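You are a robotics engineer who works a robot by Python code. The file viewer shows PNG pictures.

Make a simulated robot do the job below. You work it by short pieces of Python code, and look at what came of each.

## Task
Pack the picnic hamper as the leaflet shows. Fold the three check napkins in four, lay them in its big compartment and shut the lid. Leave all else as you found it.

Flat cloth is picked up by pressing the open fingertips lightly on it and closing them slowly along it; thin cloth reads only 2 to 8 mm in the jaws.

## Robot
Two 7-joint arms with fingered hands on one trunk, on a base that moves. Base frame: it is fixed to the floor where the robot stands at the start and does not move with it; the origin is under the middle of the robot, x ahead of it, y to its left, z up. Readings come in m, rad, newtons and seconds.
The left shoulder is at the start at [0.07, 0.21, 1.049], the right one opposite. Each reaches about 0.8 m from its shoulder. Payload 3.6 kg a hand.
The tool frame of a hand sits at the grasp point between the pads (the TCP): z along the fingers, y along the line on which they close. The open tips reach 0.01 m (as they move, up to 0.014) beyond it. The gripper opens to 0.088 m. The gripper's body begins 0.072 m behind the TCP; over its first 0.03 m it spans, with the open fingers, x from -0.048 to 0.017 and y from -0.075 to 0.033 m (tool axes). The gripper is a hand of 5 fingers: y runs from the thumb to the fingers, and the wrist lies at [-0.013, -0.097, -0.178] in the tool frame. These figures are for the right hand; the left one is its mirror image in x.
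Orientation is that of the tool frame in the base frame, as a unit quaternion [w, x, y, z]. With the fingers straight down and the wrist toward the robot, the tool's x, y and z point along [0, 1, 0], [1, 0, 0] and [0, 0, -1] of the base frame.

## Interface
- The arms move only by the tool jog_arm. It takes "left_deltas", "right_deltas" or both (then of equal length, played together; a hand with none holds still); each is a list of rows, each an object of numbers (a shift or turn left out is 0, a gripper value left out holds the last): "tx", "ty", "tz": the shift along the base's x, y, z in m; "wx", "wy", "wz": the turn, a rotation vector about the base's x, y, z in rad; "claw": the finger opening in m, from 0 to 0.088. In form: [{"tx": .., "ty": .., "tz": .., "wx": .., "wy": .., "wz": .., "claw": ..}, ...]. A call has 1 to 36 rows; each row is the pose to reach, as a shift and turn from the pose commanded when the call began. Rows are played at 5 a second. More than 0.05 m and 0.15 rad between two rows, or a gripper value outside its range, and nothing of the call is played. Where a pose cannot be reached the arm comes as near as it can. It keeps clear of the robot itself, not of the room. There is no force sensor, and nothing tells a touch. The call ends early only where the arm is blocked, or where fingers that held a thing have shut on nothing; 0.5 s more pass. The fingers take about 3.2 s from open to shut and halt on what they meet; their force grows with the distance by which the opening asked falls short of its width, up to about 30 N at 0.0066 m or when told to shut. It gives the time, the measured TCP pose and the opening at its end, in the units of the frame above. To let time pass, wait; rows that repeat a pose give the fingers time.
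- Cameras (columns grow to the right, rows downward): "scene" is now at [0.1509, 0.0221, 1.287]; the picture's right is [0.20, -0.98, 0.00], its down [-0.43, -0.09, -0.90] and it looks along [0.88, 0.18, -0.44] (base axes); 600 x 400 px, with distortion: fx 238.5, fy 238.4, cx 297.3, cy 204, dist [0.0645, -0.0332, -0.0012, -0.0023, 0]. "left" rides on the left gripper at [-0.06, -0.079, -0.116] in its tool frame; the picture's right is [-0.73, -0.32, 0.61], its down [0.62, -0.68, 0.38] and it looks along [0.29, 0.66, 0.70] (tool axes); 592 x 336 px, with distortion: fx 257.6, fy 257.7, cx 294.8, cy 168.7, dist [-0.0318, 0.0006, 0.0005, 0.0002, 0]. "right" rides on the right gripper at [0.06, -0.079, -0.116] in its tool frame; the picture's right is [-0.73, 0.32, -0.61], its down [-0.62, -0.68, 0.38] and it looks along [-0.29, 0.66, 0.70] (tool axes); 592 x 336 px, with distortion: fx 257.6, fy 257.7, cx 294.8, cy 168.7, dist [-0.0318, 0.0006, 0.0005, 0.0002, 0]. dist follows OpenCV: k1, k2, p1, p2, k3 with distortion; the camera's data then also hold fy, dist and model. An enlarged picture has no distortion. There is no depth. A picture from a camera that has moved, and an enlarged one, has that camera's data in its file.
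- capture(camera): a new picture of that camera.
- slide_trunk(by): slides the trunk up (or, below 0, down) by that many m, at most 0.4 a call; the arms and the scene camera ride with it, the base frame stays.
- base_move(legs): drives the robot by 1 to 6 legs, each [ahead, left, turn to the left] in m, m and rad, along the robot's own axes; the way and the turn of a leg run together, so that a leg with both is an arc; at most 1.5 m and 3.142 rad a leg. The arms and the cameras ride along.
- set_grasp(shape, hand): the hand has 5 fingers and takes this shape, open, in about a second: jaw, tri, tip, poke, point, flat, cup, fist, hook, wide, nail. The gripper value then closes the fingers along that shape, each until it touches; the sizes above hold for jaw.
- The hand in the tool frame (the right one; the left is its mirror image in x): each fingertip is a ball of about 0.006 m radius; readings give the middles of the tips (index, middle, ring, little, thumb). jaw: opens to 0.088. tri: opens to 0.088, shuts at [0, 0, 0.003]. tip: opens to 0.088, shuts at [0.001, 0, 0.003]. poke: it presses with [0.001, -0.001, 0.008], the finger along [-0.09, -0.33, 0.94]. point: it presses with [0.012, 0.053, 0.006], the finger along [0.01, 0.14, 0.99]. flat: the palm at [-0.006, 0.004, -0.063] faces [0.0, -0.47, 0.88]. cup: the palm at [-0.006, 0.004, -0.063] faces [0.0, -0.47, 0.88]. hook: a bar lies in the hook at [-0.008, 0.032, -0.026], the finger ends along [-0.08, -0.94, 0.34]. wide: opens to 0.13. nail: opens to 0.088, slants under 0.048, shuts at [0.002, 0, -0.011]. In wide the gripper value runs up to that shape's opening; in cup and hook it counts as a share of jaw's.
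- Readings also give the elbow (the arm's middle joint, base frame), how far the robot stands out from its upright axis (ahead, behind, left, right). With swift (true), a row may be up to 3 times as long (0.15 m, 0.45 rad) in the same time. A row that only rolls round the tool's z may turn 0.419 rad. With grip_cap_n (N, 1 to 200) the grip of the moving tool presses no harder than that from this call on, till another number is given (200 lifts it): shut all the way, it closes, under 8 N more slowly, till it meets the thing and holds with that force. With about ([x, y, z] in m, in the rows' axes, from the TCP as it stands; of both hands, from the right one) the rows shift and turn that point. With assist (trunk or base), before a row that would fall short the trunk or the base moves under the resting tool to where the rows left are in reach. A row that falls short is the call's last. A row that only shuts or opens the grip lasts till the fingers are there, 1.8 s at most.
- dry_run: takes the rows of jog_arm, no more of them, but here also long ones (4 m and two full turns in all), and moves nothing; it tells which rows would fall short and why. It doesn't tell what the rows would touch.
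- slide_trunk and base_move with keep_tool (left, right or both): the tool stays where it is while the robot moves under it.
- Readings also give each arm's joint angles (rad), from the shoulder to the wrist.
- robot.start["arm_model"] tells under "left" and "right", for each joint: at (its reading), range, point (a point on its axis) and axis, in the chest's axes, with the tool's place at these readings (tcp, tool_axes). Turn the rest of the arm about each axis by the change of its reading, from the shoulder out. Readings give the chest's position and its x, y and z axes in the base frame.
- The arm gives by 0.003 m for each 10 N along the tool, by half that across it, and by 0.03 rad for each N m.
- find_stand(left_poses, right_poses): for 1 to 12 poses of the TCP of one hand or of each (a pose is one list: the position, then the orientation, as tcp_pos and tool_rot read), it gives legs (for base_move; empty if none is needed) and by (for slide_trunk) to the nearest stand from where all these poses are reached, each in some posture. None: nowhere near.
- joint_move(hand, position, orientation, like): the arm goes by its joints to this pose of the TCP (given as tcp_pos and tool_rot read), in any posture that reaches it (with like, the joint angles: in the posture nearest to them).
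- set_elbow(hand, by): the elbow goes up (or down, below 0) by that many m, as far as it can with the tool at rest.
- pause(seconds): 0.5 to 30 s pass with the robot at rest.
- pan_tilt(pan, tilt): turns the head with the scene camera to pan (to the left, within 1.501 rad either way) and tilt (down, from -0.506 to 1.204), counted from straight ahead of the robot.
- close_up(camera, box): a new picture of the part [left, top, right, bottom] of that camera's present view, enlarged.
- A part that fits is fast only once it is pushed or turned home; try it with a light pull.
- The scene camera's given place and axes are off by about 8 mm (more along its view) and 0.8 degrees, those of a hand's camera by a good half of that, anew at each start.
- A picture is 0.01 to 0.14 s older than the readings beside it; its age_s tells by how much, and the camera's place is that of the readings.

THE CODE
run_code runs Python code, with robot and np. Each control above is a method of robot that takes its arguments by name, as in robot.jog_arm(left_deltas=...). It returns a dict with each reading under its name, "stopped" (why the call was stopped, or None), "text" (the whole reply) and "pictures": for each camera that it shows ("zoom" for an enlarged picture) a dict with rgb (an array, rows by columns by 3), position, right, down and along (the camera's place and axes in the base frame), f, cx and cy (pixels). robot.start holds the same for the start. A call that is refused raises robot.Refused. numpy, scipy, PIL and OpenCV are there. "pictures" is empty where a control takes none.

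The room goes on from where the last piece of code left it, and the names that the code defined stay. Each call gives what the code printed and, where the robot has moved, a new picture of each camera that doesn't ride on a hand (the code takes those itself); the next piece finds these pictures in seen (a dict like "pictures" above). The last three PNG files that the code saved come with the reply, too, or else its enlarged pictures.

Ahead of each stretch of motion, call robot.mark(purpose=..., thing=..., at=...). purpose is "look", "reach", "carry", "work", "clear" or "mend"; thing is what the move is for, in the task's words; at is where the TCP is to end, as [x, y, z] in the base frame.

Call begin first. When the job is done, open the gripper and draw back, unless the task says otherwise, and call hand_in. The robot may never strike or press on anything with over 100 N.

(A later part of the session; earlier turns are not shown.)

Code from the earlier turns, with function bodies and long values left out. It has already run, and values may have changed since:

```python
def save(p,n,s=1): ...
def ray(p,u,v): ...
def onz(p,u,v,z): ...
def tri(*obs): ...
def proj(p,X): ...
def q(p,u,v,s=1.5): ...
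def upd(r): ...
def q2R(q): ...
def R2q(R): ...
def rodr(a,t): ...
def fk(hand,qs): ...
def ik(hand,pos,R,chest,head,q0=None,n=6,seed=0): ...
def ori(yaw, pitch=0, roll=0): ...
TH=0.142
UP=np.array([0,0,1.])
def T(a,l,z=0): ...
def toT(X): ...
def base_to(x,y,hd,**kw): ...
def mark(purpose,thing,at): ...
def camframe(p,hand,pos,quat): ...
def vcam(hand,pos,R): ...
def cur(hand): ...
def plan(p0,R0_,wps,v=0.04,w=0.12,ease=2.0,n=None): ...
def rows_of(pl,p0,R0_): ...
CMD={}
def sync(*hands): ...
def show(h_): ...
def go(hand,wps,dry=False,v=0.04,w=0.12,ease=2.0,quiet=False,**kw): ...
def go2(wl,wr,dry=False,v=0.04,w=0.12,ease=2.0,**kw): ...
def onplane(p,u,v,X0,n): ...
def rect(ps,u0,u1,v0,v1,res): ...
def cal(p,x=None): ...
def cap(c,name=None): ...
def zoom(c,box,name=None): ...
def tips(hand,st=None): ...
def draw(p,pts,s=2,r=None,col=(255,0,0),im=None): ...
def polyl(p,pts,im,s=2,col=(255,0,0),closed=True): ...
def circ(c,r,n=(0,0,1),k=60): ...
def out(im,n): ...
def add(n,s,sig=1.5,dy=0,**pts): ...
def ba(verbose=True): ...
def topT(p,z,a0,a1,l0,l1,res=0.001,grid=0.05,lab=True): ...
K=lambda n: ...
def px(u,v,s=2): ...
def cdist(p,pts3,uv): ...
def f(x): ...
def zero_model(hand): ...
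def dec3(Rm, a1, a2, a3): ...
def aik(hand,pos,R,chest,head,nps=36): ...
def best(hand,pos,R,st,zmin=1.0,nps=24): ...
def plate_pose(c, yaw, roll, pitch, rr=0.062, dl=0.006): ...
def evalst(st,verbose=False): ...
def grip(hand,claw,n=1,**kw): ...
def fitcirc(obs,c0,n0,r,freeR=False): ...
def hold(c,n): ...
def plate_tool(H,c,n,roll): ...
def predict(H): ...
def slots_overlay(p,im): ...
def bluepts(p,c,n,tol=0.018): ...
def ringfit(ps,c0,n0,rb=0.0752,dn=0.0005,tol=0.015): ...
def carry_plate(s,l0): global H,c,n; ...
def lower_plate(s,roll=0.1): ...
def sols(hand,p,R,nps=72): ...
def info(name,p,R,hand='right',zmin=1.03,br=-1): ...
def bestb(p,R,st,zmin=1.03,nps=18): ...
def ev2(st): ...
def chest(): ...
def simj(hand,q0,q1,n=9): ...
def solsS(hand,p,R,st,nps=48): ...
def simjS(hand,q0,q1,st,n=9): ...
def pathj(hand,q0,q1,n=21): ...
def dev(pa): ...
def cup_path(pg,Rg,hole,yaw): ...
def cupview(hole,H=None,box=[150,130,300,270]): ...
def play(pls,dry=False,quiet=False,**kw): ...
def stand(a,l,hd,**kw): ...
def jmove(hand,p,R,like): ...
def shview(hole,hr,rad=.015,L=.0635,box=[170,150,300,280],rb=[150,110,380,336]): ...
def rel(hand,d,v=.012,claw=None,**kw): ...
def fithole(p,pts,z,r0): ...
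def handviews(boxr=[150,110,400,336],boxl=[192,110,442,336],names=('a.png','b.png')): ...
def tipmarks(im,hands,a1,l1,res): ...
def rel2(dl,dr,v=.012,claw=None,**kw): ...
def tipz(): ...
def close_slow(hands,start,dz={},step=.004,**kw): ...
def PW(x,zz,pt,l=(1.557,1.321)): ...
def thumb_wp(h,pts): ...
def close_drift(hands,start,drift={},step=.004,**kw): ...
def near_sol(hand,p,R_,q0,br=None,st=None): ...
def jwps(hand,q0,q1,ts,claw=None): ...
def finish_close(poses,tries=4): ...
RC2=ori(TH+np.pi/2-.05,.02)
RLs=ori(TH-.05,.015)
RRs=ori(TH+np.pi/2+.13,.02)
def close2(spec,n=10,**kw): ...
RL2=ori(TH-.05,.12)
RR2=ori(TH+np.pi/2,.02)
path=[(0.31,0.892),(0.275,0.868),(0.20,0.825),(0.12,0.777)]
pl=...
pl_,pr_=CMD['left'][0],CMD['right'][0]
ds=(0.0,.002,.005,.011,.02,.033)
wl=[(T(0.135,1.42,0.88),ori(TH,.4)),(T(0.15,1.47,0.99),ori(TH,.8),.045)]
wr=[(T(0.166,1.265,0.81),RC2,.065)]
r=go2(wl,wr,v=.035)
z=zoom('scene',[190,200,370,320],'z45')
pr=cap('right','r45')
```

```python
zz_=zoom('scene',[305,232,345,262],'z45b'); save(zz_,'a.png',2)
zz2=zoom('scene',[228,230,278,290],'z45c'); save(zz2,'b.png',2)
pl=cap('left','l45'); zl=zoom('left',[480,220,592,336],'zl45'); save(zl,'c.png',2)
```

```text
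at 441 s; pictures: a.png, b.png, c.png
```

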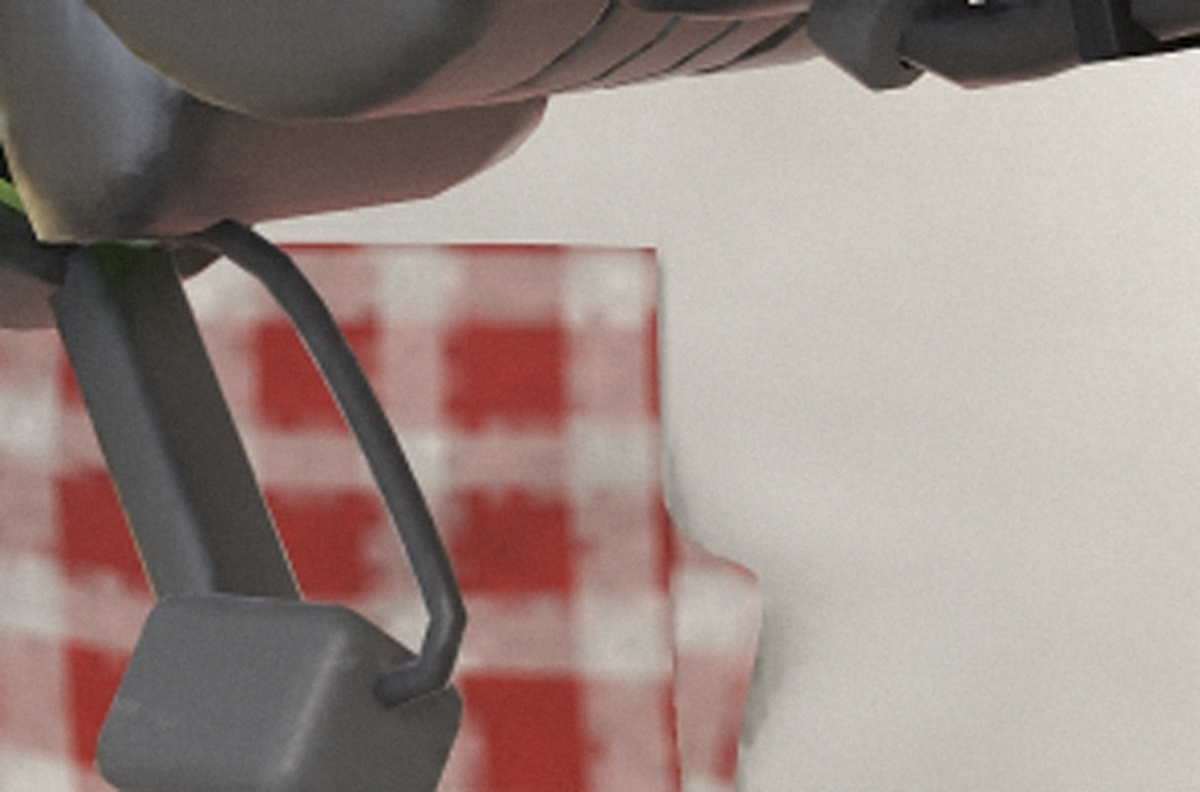

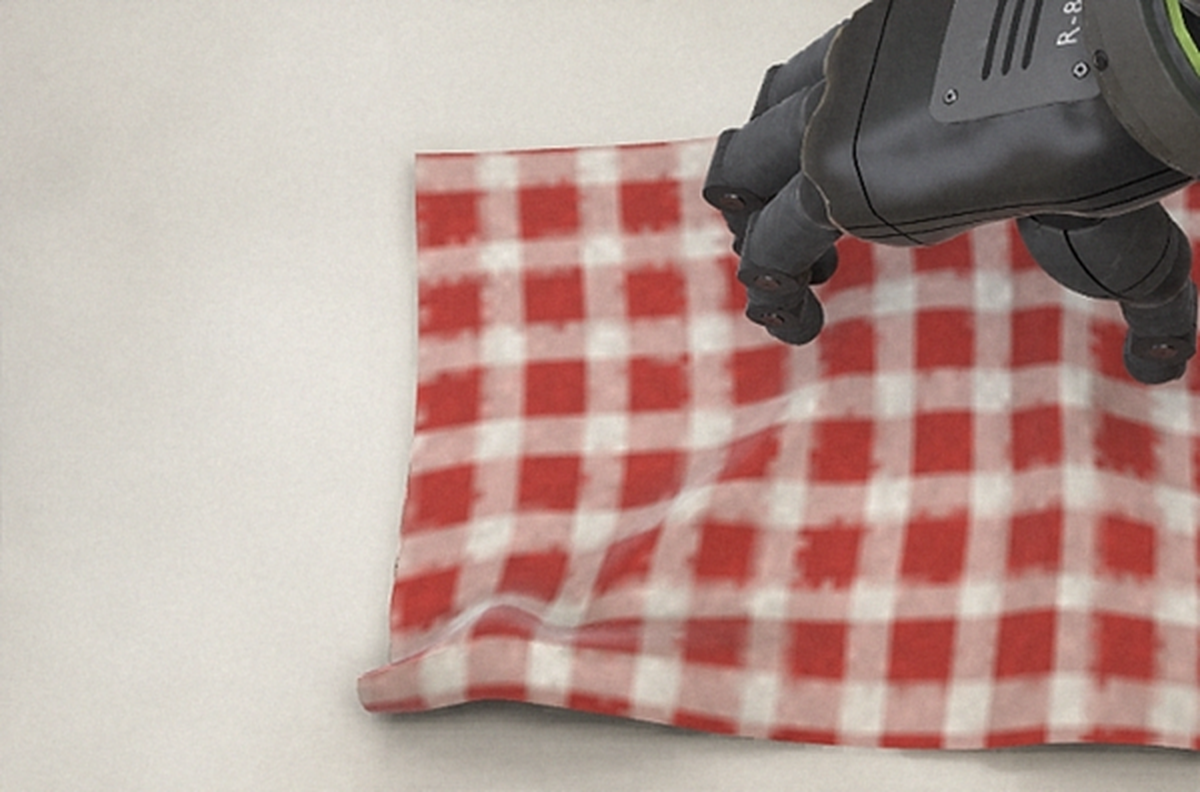

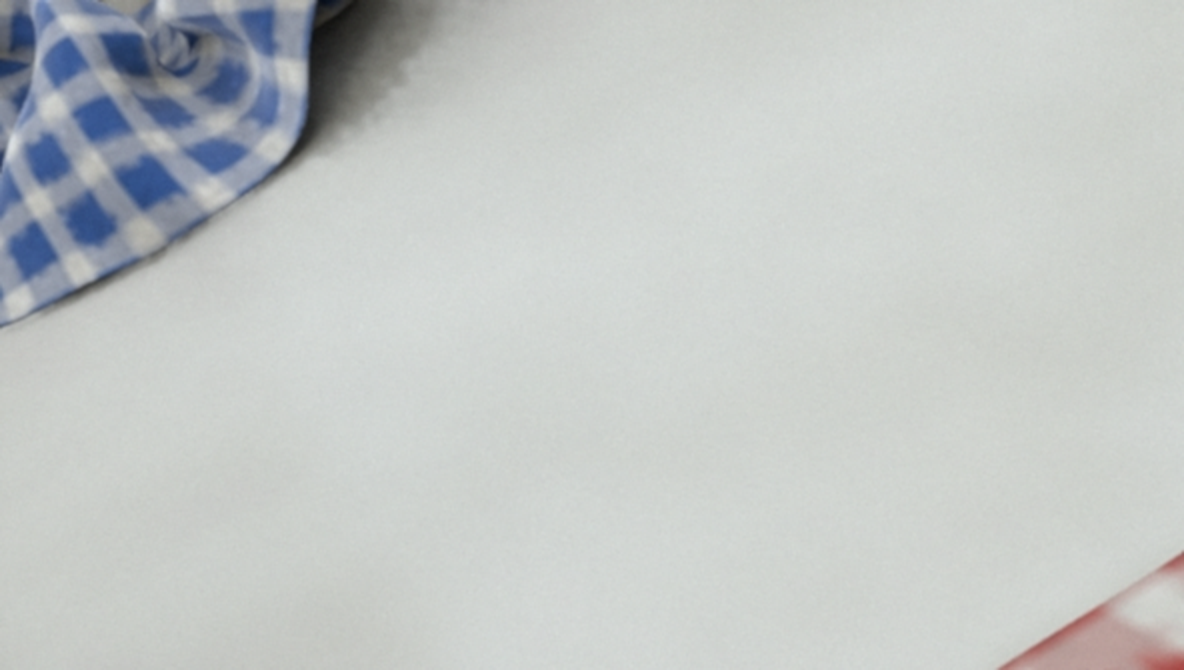

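```python
RC2=ori(TH+np.pi/2+.07,.02); tc=T(0.164,1.260,0.758)
r=go('right',[(tc+.016*UP,RC2,.065),(tc,RC2,.065,.008)],v=.018)
tz=[toT(t)[2] for t in tips('right')]; print(np.round(tz,4))
if r['ok'] and abs(min(tz[:2])-tz[4])<0.0015:
    mark('work','red check napkin (second fold)',T(0.166,1.23,0.93))
    r=close2({'right':(.065,-1)},n=16,grip_cap_n=20)
zr=zoom('right',[170,130,420,336],'zr46'); out(draw(zr,tips('right'),r=.006),'a.png')
z=zoom('scene',[190,200,370,320],'z46')
out(tipmarks(topT(z,.757,0.06,0.30,1.06,1.44,res=.0004,grid=.025),['right'],.30,1.44,.0004),'b.png')
```

```text
right T [0.1642 1.2613 0.761 ] err mm [-0.   1.3  3. ] rot 0.003 gap 0.0629 q [1.237, 0.033, -2.203, 1.112, -0.757, 0.361, 1.944] elbow [0.07 0.97 1.13]
[0.759  0.7592 0.7611 0.7723 0.7585]
right T [0.1664 1.2317 0.7605] err mm [-0.2  2.7  3.1] rot 0.011 gap 0.0092 q [1.237, 0.126, -2.182, 1.173, -0.759, 0.367, 1.89] elbow [0.07 0.94 1.13]
right 0.0092 [[0.1609, 1.2443, 0.7576], [0.1744, 1.2393, 0.7592], [0.1891, 1.2392, 0.7607], [0.2014, 1.2427, 0.7708], [0.1635, 1.2336, 0.7625]]
at 447 s; pictures: scene, a.png, b.png
```

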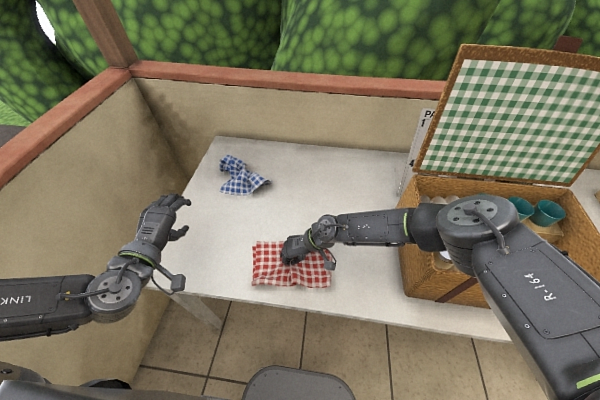

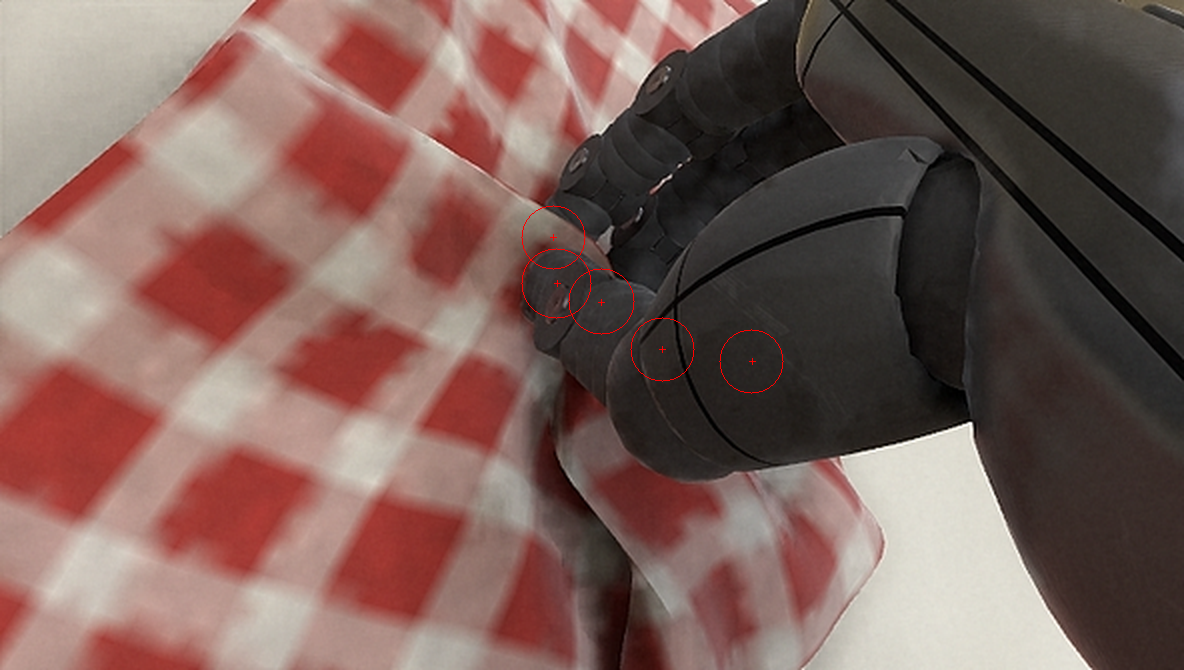

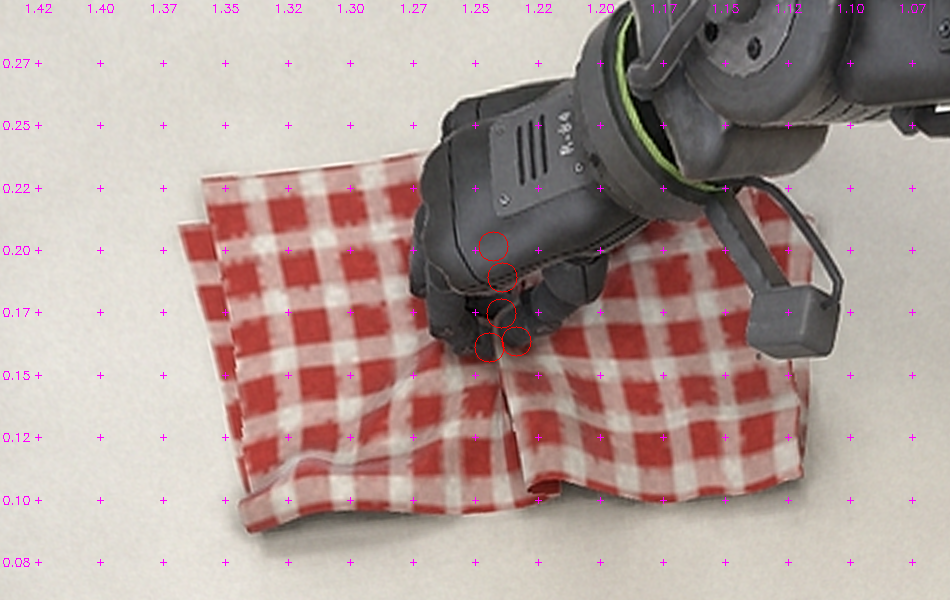

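```python
RC0=ori(TH+np.pi/2+.07,.0)
r=go('right',[(T(0.166,1.233,0.81),RC0)],v=.011)
pr=cap('right','r47'); save(pr,'a.png',2)
z=zoom('scene',[215,200,365,300],'z47'); save(z,'b.png',2)
```

```text
right T [0.166  1.2338 0.8094] err mm [-0.1  0.8 -0.6] rot 0.005 gap 0.0048 q [1.435, 0.115, -2.286, 1.356, -0.745, 0.307, 2.051] elbow [0.09 0.94 1.18]
at 450 s; pictures: scene, a.png, b.png
```

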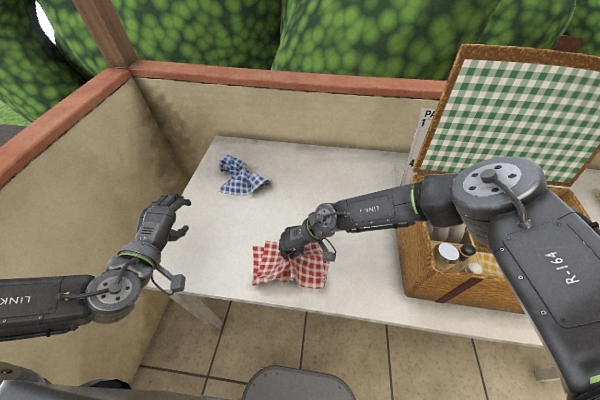

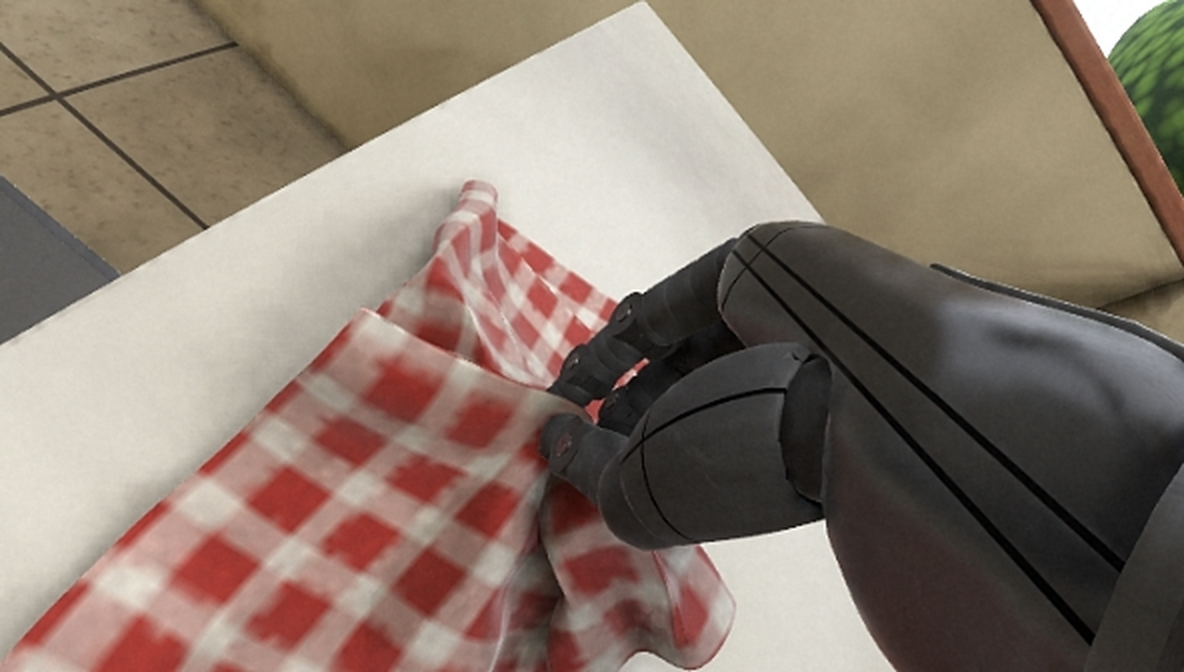

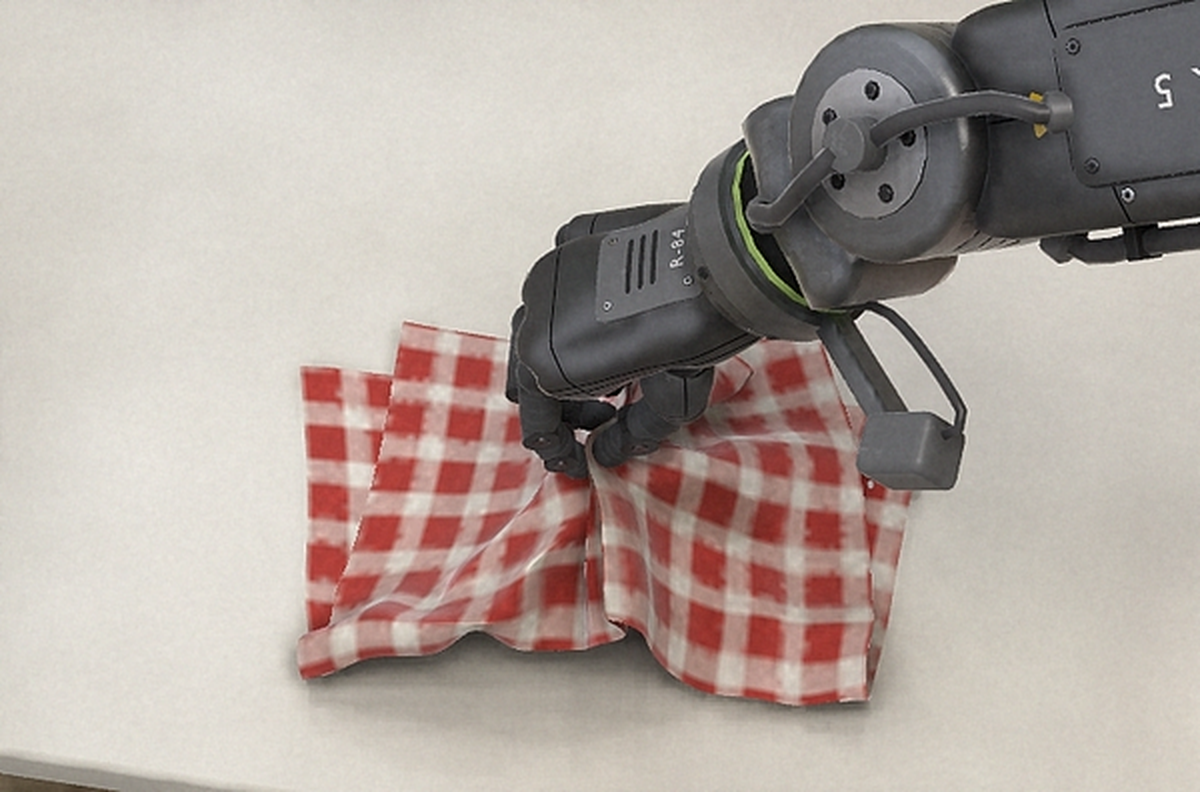

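```python
mark('mend','red check napkin (grip both layers of the ridge)',T(0.158,1.236,0.76))
r=go('right',[(T(0.168,1.234,0.788),RC0)],v=.012)
p0=CMD['right'][0]
r=play({'right':[(p0,RC0,.045)]*8})
pr=cap('right','r48'); save(pr,'a.png',2)
z=zoom('scene',[215,200,365,300],'z48'); save(z,'b.png',2)
out(tipmarks(topT(z,.765,0.06,0.30,1.06,1.44,res=.0004,grid=.025),['right'],.30,1.44,.0004),'c.png')
```

```text
right T [0.1684 1.2352 0.7876] err mm [ 0.2  1.2 -0.4] rot 0.003 gap 0.0048 q [1.358, 0.101, -2.26, 1.267, -0.745, 0.332, 1.998] elbow [0.09 0.94 1.16]
right T [0.1682 1.2353 0.7874] err mm [ 0.   1.3 -0.6] rot 0.005 gap 0.0449 q [1.358, 0.101, -2.262, 1.267, -0.747, 0.33, 1.998] elbow [0.09 0.95 1.16]
at 453 s; pictures: scene, a.png, b.png, c.png
```

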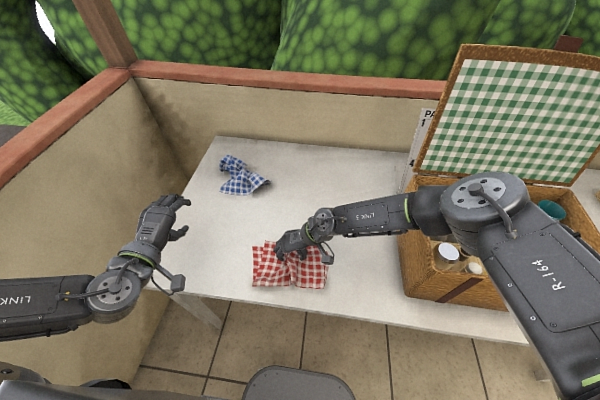

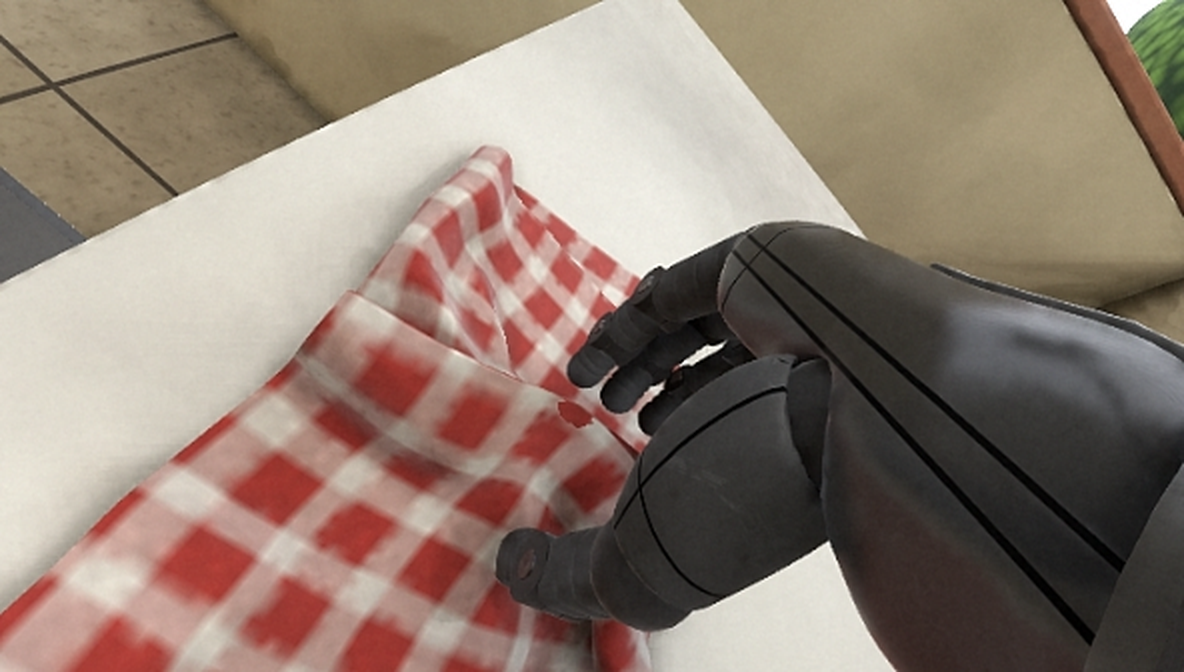

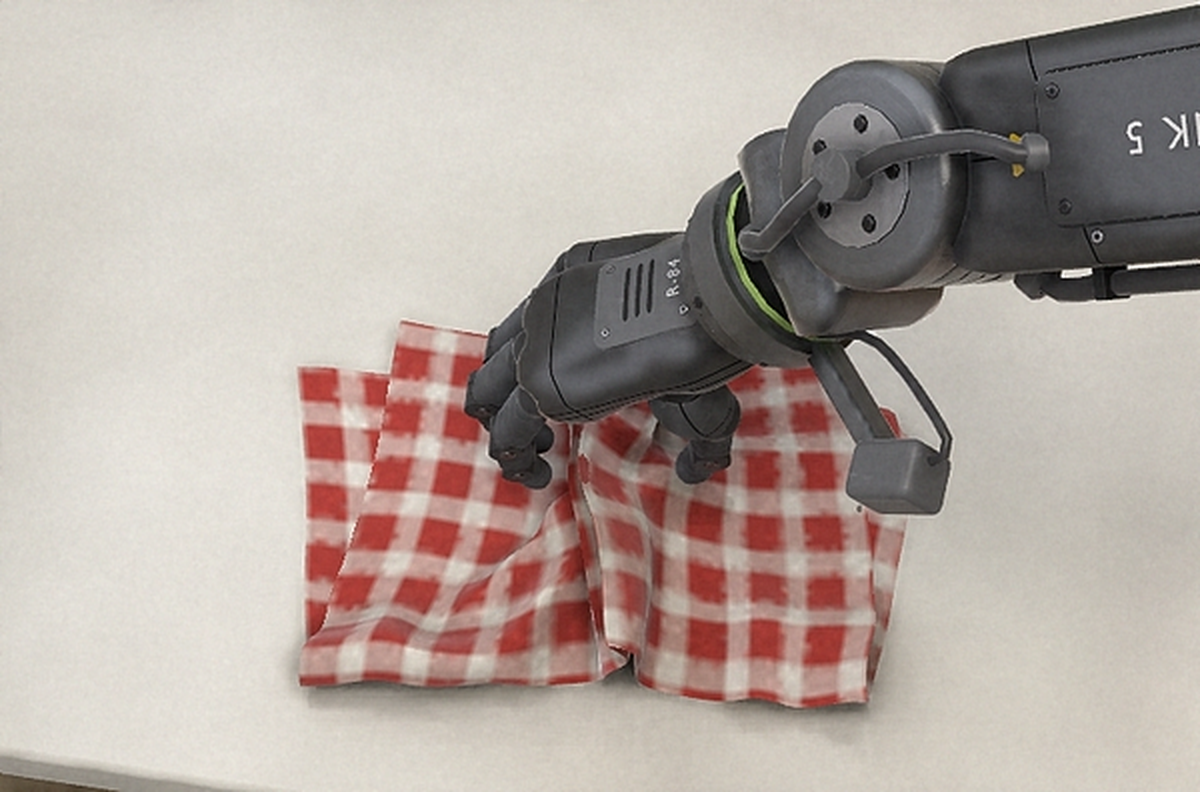

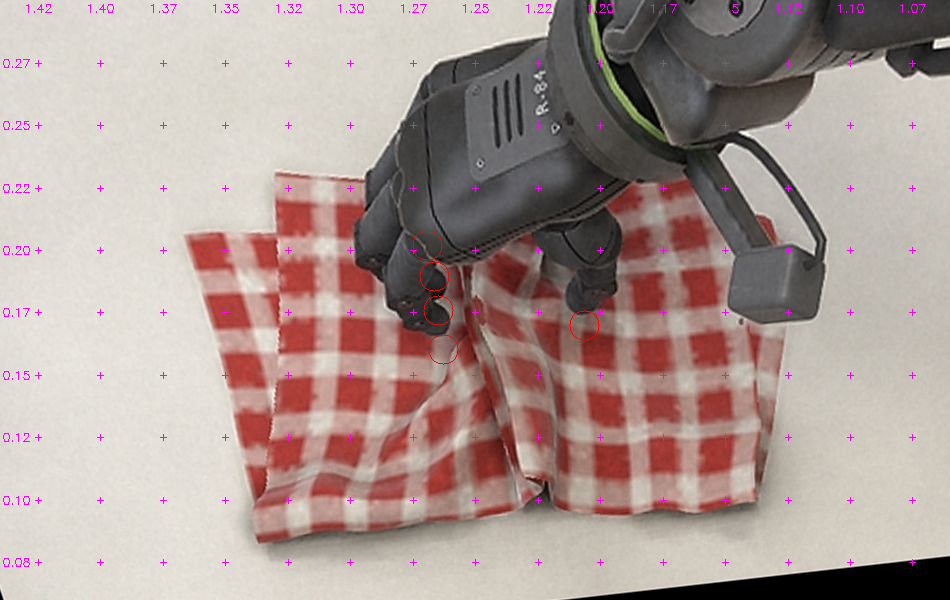

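```python
RC3=ori(TH+np.pi/2+.2,.01); tc=T(0.150,1.234,0.764)
r=go('right',[(tc+.012*UP,RC3,.045),(tc,RC3,.045,.008)],v=.015)
r=close2({'right':(.045,0)},n=10,grip_cap_n=20)
pr=cap('right','r49'); save(pr,'a.png',2)
z=zoom('scene',[215,200,365,300],'z49'); save(z,'b.png',2)
```

```text
right T [0.1498 1.2347 0.7636] err mm [-0.4  0.7 -0.4] rot 0.008 gap 0.0449 q [1.255, 0.108, -2.194, 1.197, -0.768, 0.429, 1.829] elbow [0.08 0.94 1.13]
right T [0.1499 1.2349 0.7638] err mm [-0.3  0.9 -0.2] rot 0.007 gap 0.0051 q [1.257, 0.108, -2.194, 1.199, -0.768, 0.428, 1.829] elbow [0.08 0.94 1.13]
right 0.0051 [[0.144, 1.2431, 0.7611], [0.1576, 1.245, 0.7615], [0.1716, 1.2436, 0.764], [0.1843, 1.2467, 0.7734], [0.1504, 1.2335, 0.7641]]
at 459 s; pictures: scene, a.png, b.png
```

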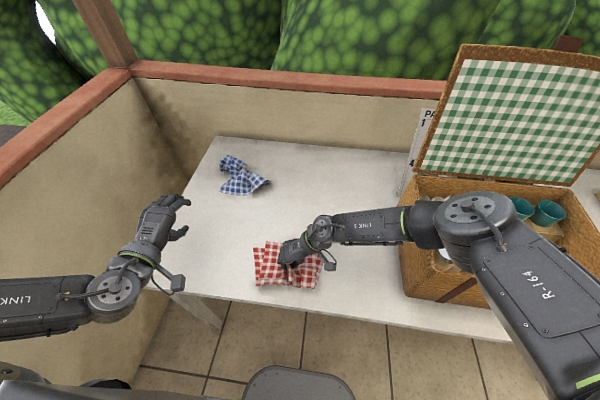

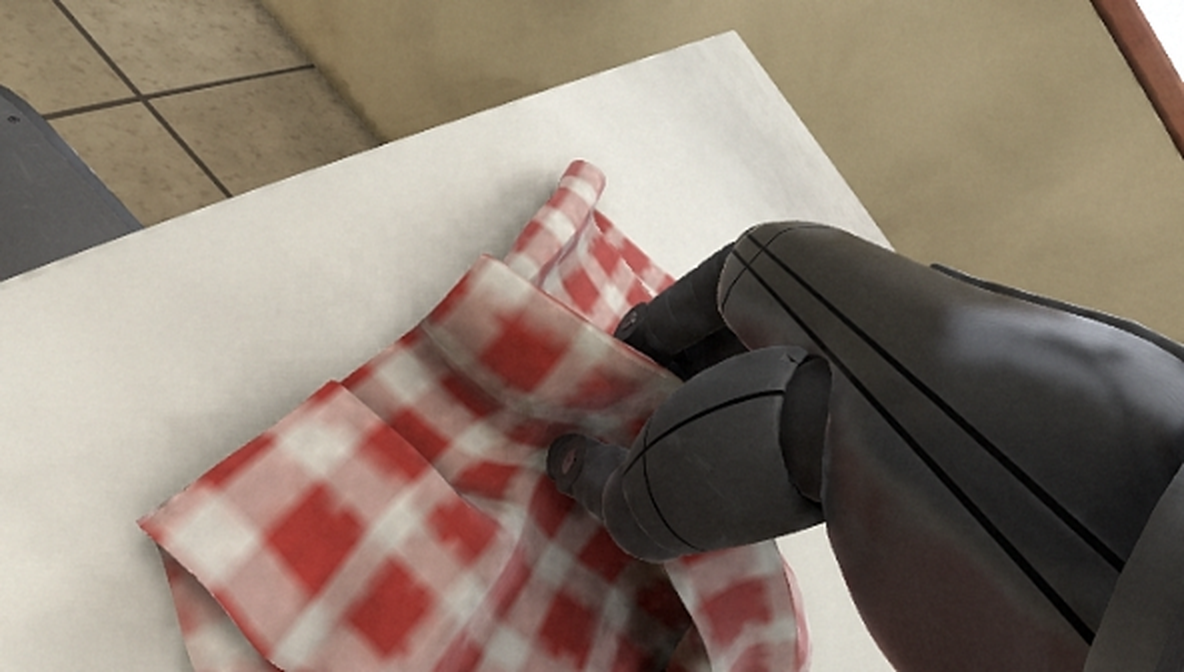

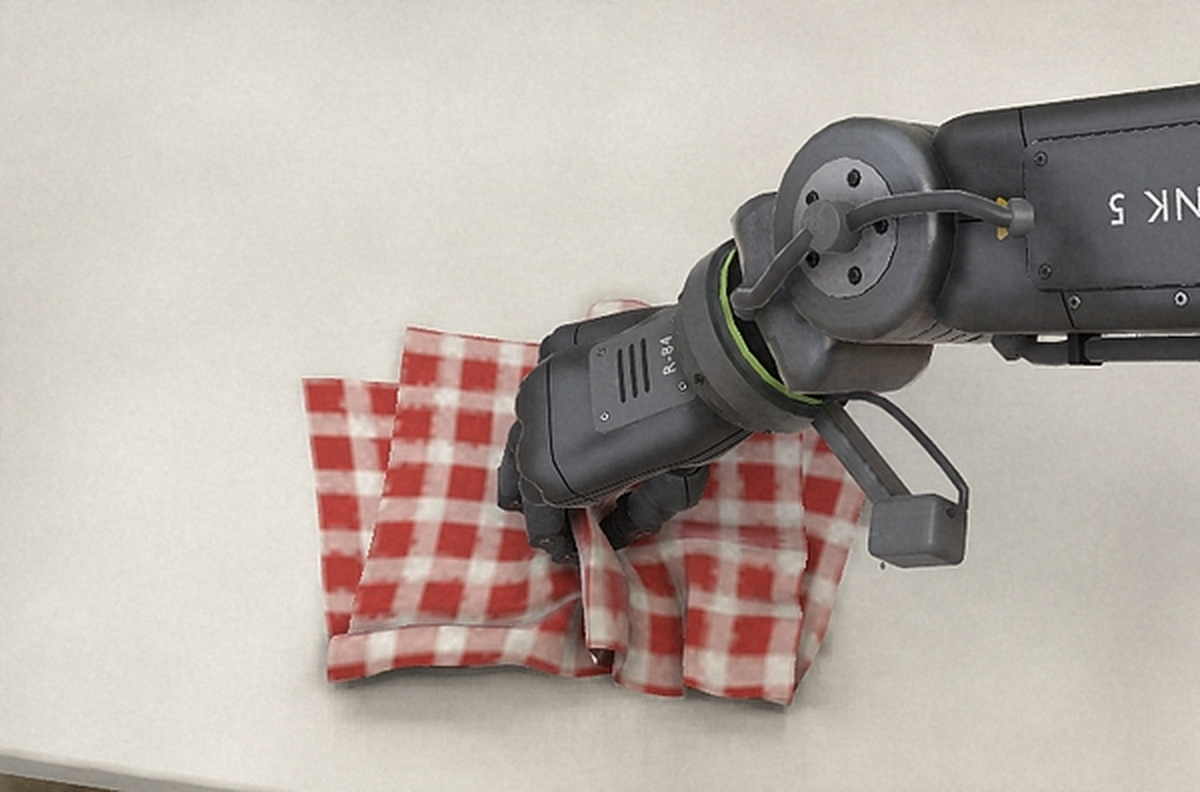

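```python
mark('work','red check napkin (second fold)',T(0.15,1.234,0.92))
r=go('right',[(T(0.150,1.234,0.815),RC3)],v=.012)
pr=cap('right','r50'); save(pr,'a.png',2)
z=zoom('scene',[215,200,365,300],'z50'); save(z,'b.png',2)
```

```text
right T [0.1499 1.2353 0.8144] err mm [-0.3  1.3 -0.6] rot 0.007 gap 0.0017 q [1.391, 0.155, -2.192, 1.374, -0.853, 0.417, 2.002] elbow [0.09 0.93 1.17]
at 461 s; pictures: scene, a.png, b.png
```

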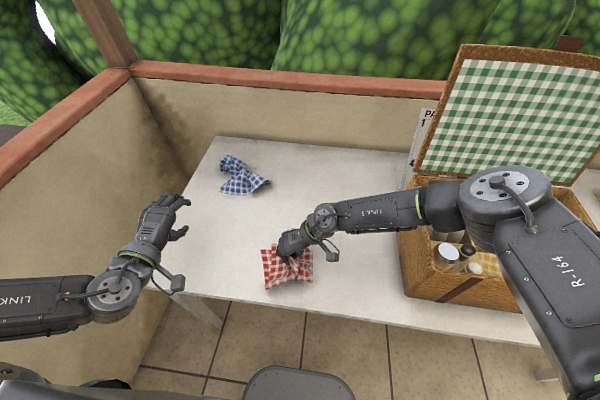

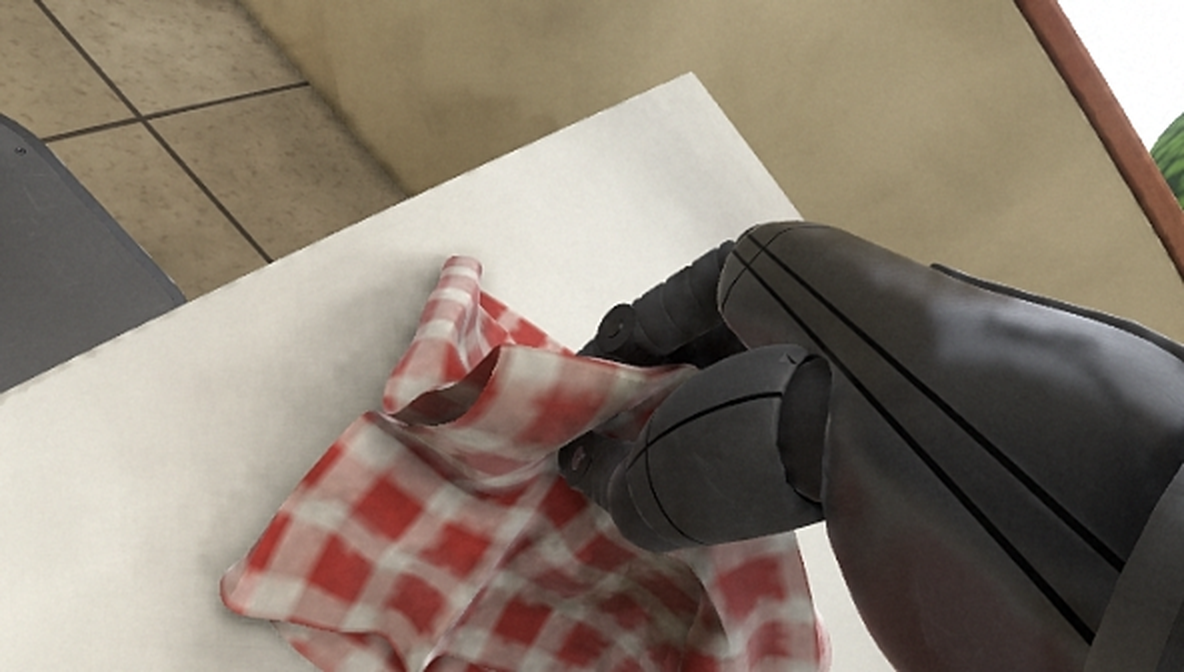

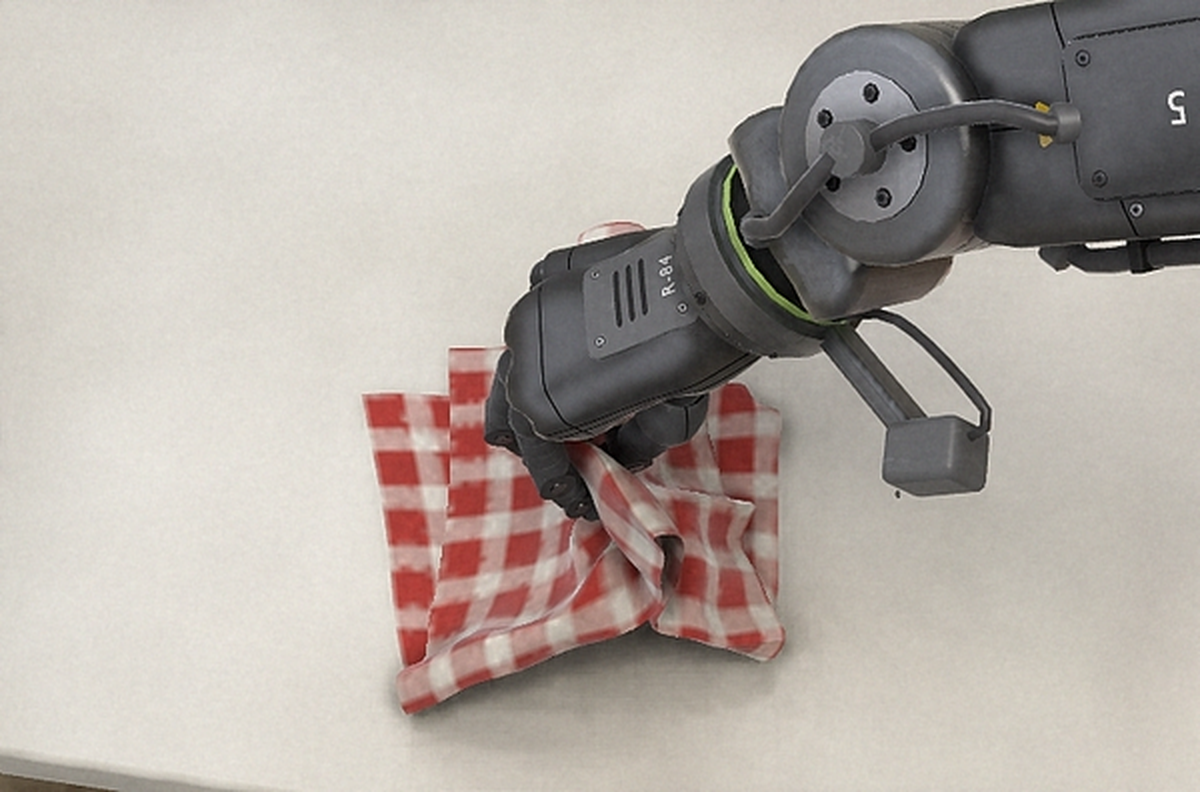

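```python
r=go('right',[(T(0.16,1.234,0.915),RC3)],v=.016)
print([np.round(toT(t),4).tolist() for t in tips('right')])
pr=cap('right','r51'); save(pr,'a.png',2)
z=zoom('scene',[230,190,350,270],'z51'); save(z,'b.png',2)
pl=cap('left','l51'); save(pl,'c.png',2)
```

```text
right T [0.1603 1.2348 0.9142] err mm [ 0.2  0.9 -0.8] rot 0.007 gap 0.0017 q [1.646, 0.208, -2.18, 1.566, -0.799, 0.473, 2.126] elbow [0.09 0.91 1.25]
[[0.15, 1.2373, 0.9118], [0.1686, 1.2469, 0.9112], [0.1821, 1.2414, 0.9136], [0.1945, 1.2446, 0.9243], [0.1624, 1.2368, 0.9153]]
at 464 s; pictures: scene, a.png, b.png, c.png
```

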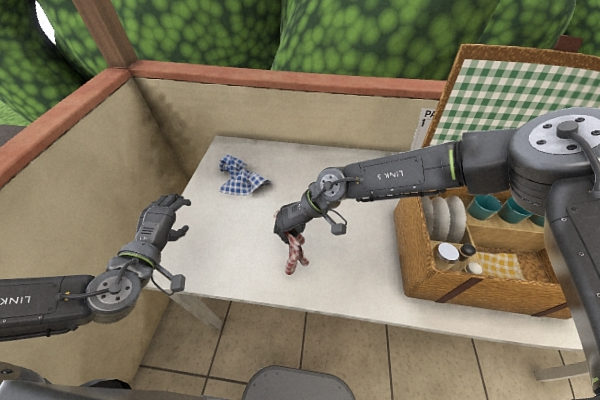

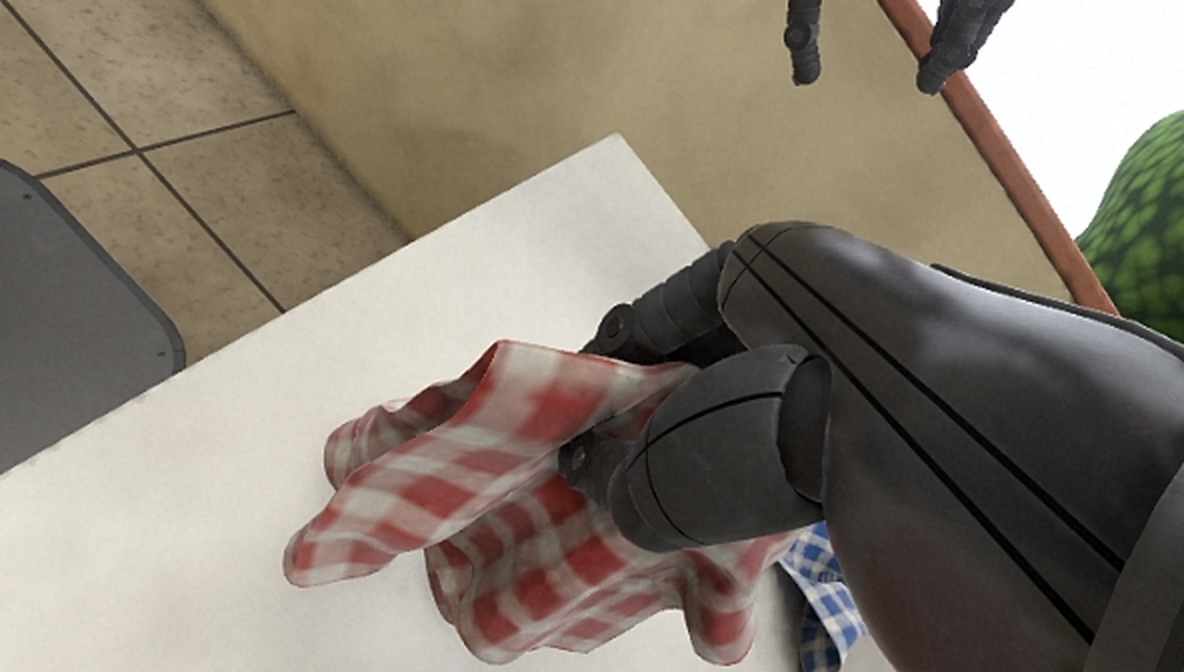

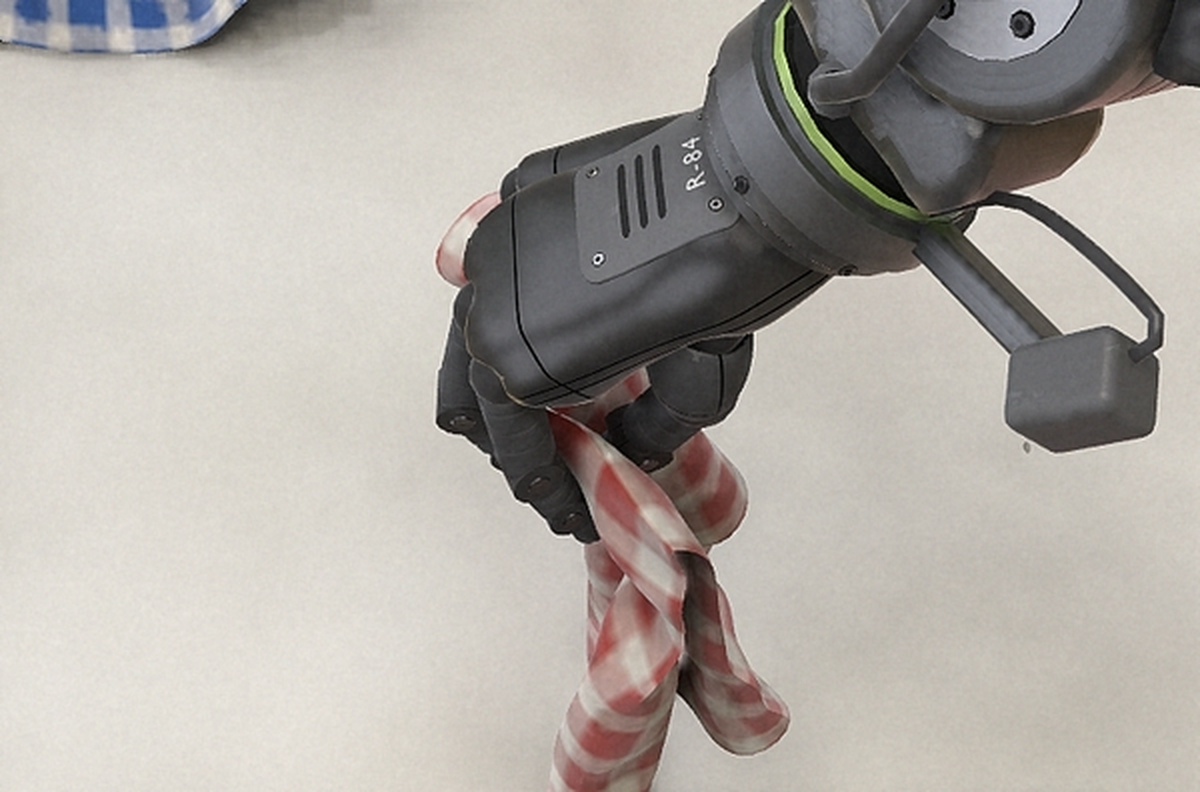

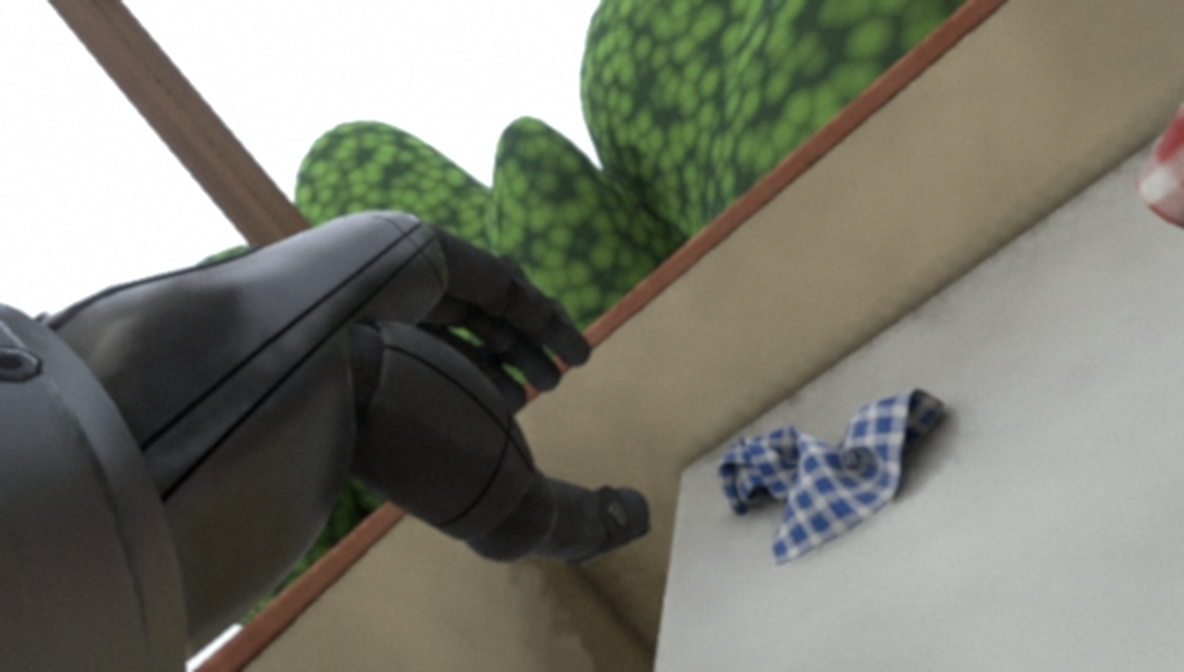

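```python
z=zoom('scene',[265,222,330,282],'z51b'); save(z,'a.png',2)
zr=zoom('right',[120,150,440,336],'zr51'); save(zr,'b.png',2)
```

```text
at 464 s; pictures: a.png, b.png
```

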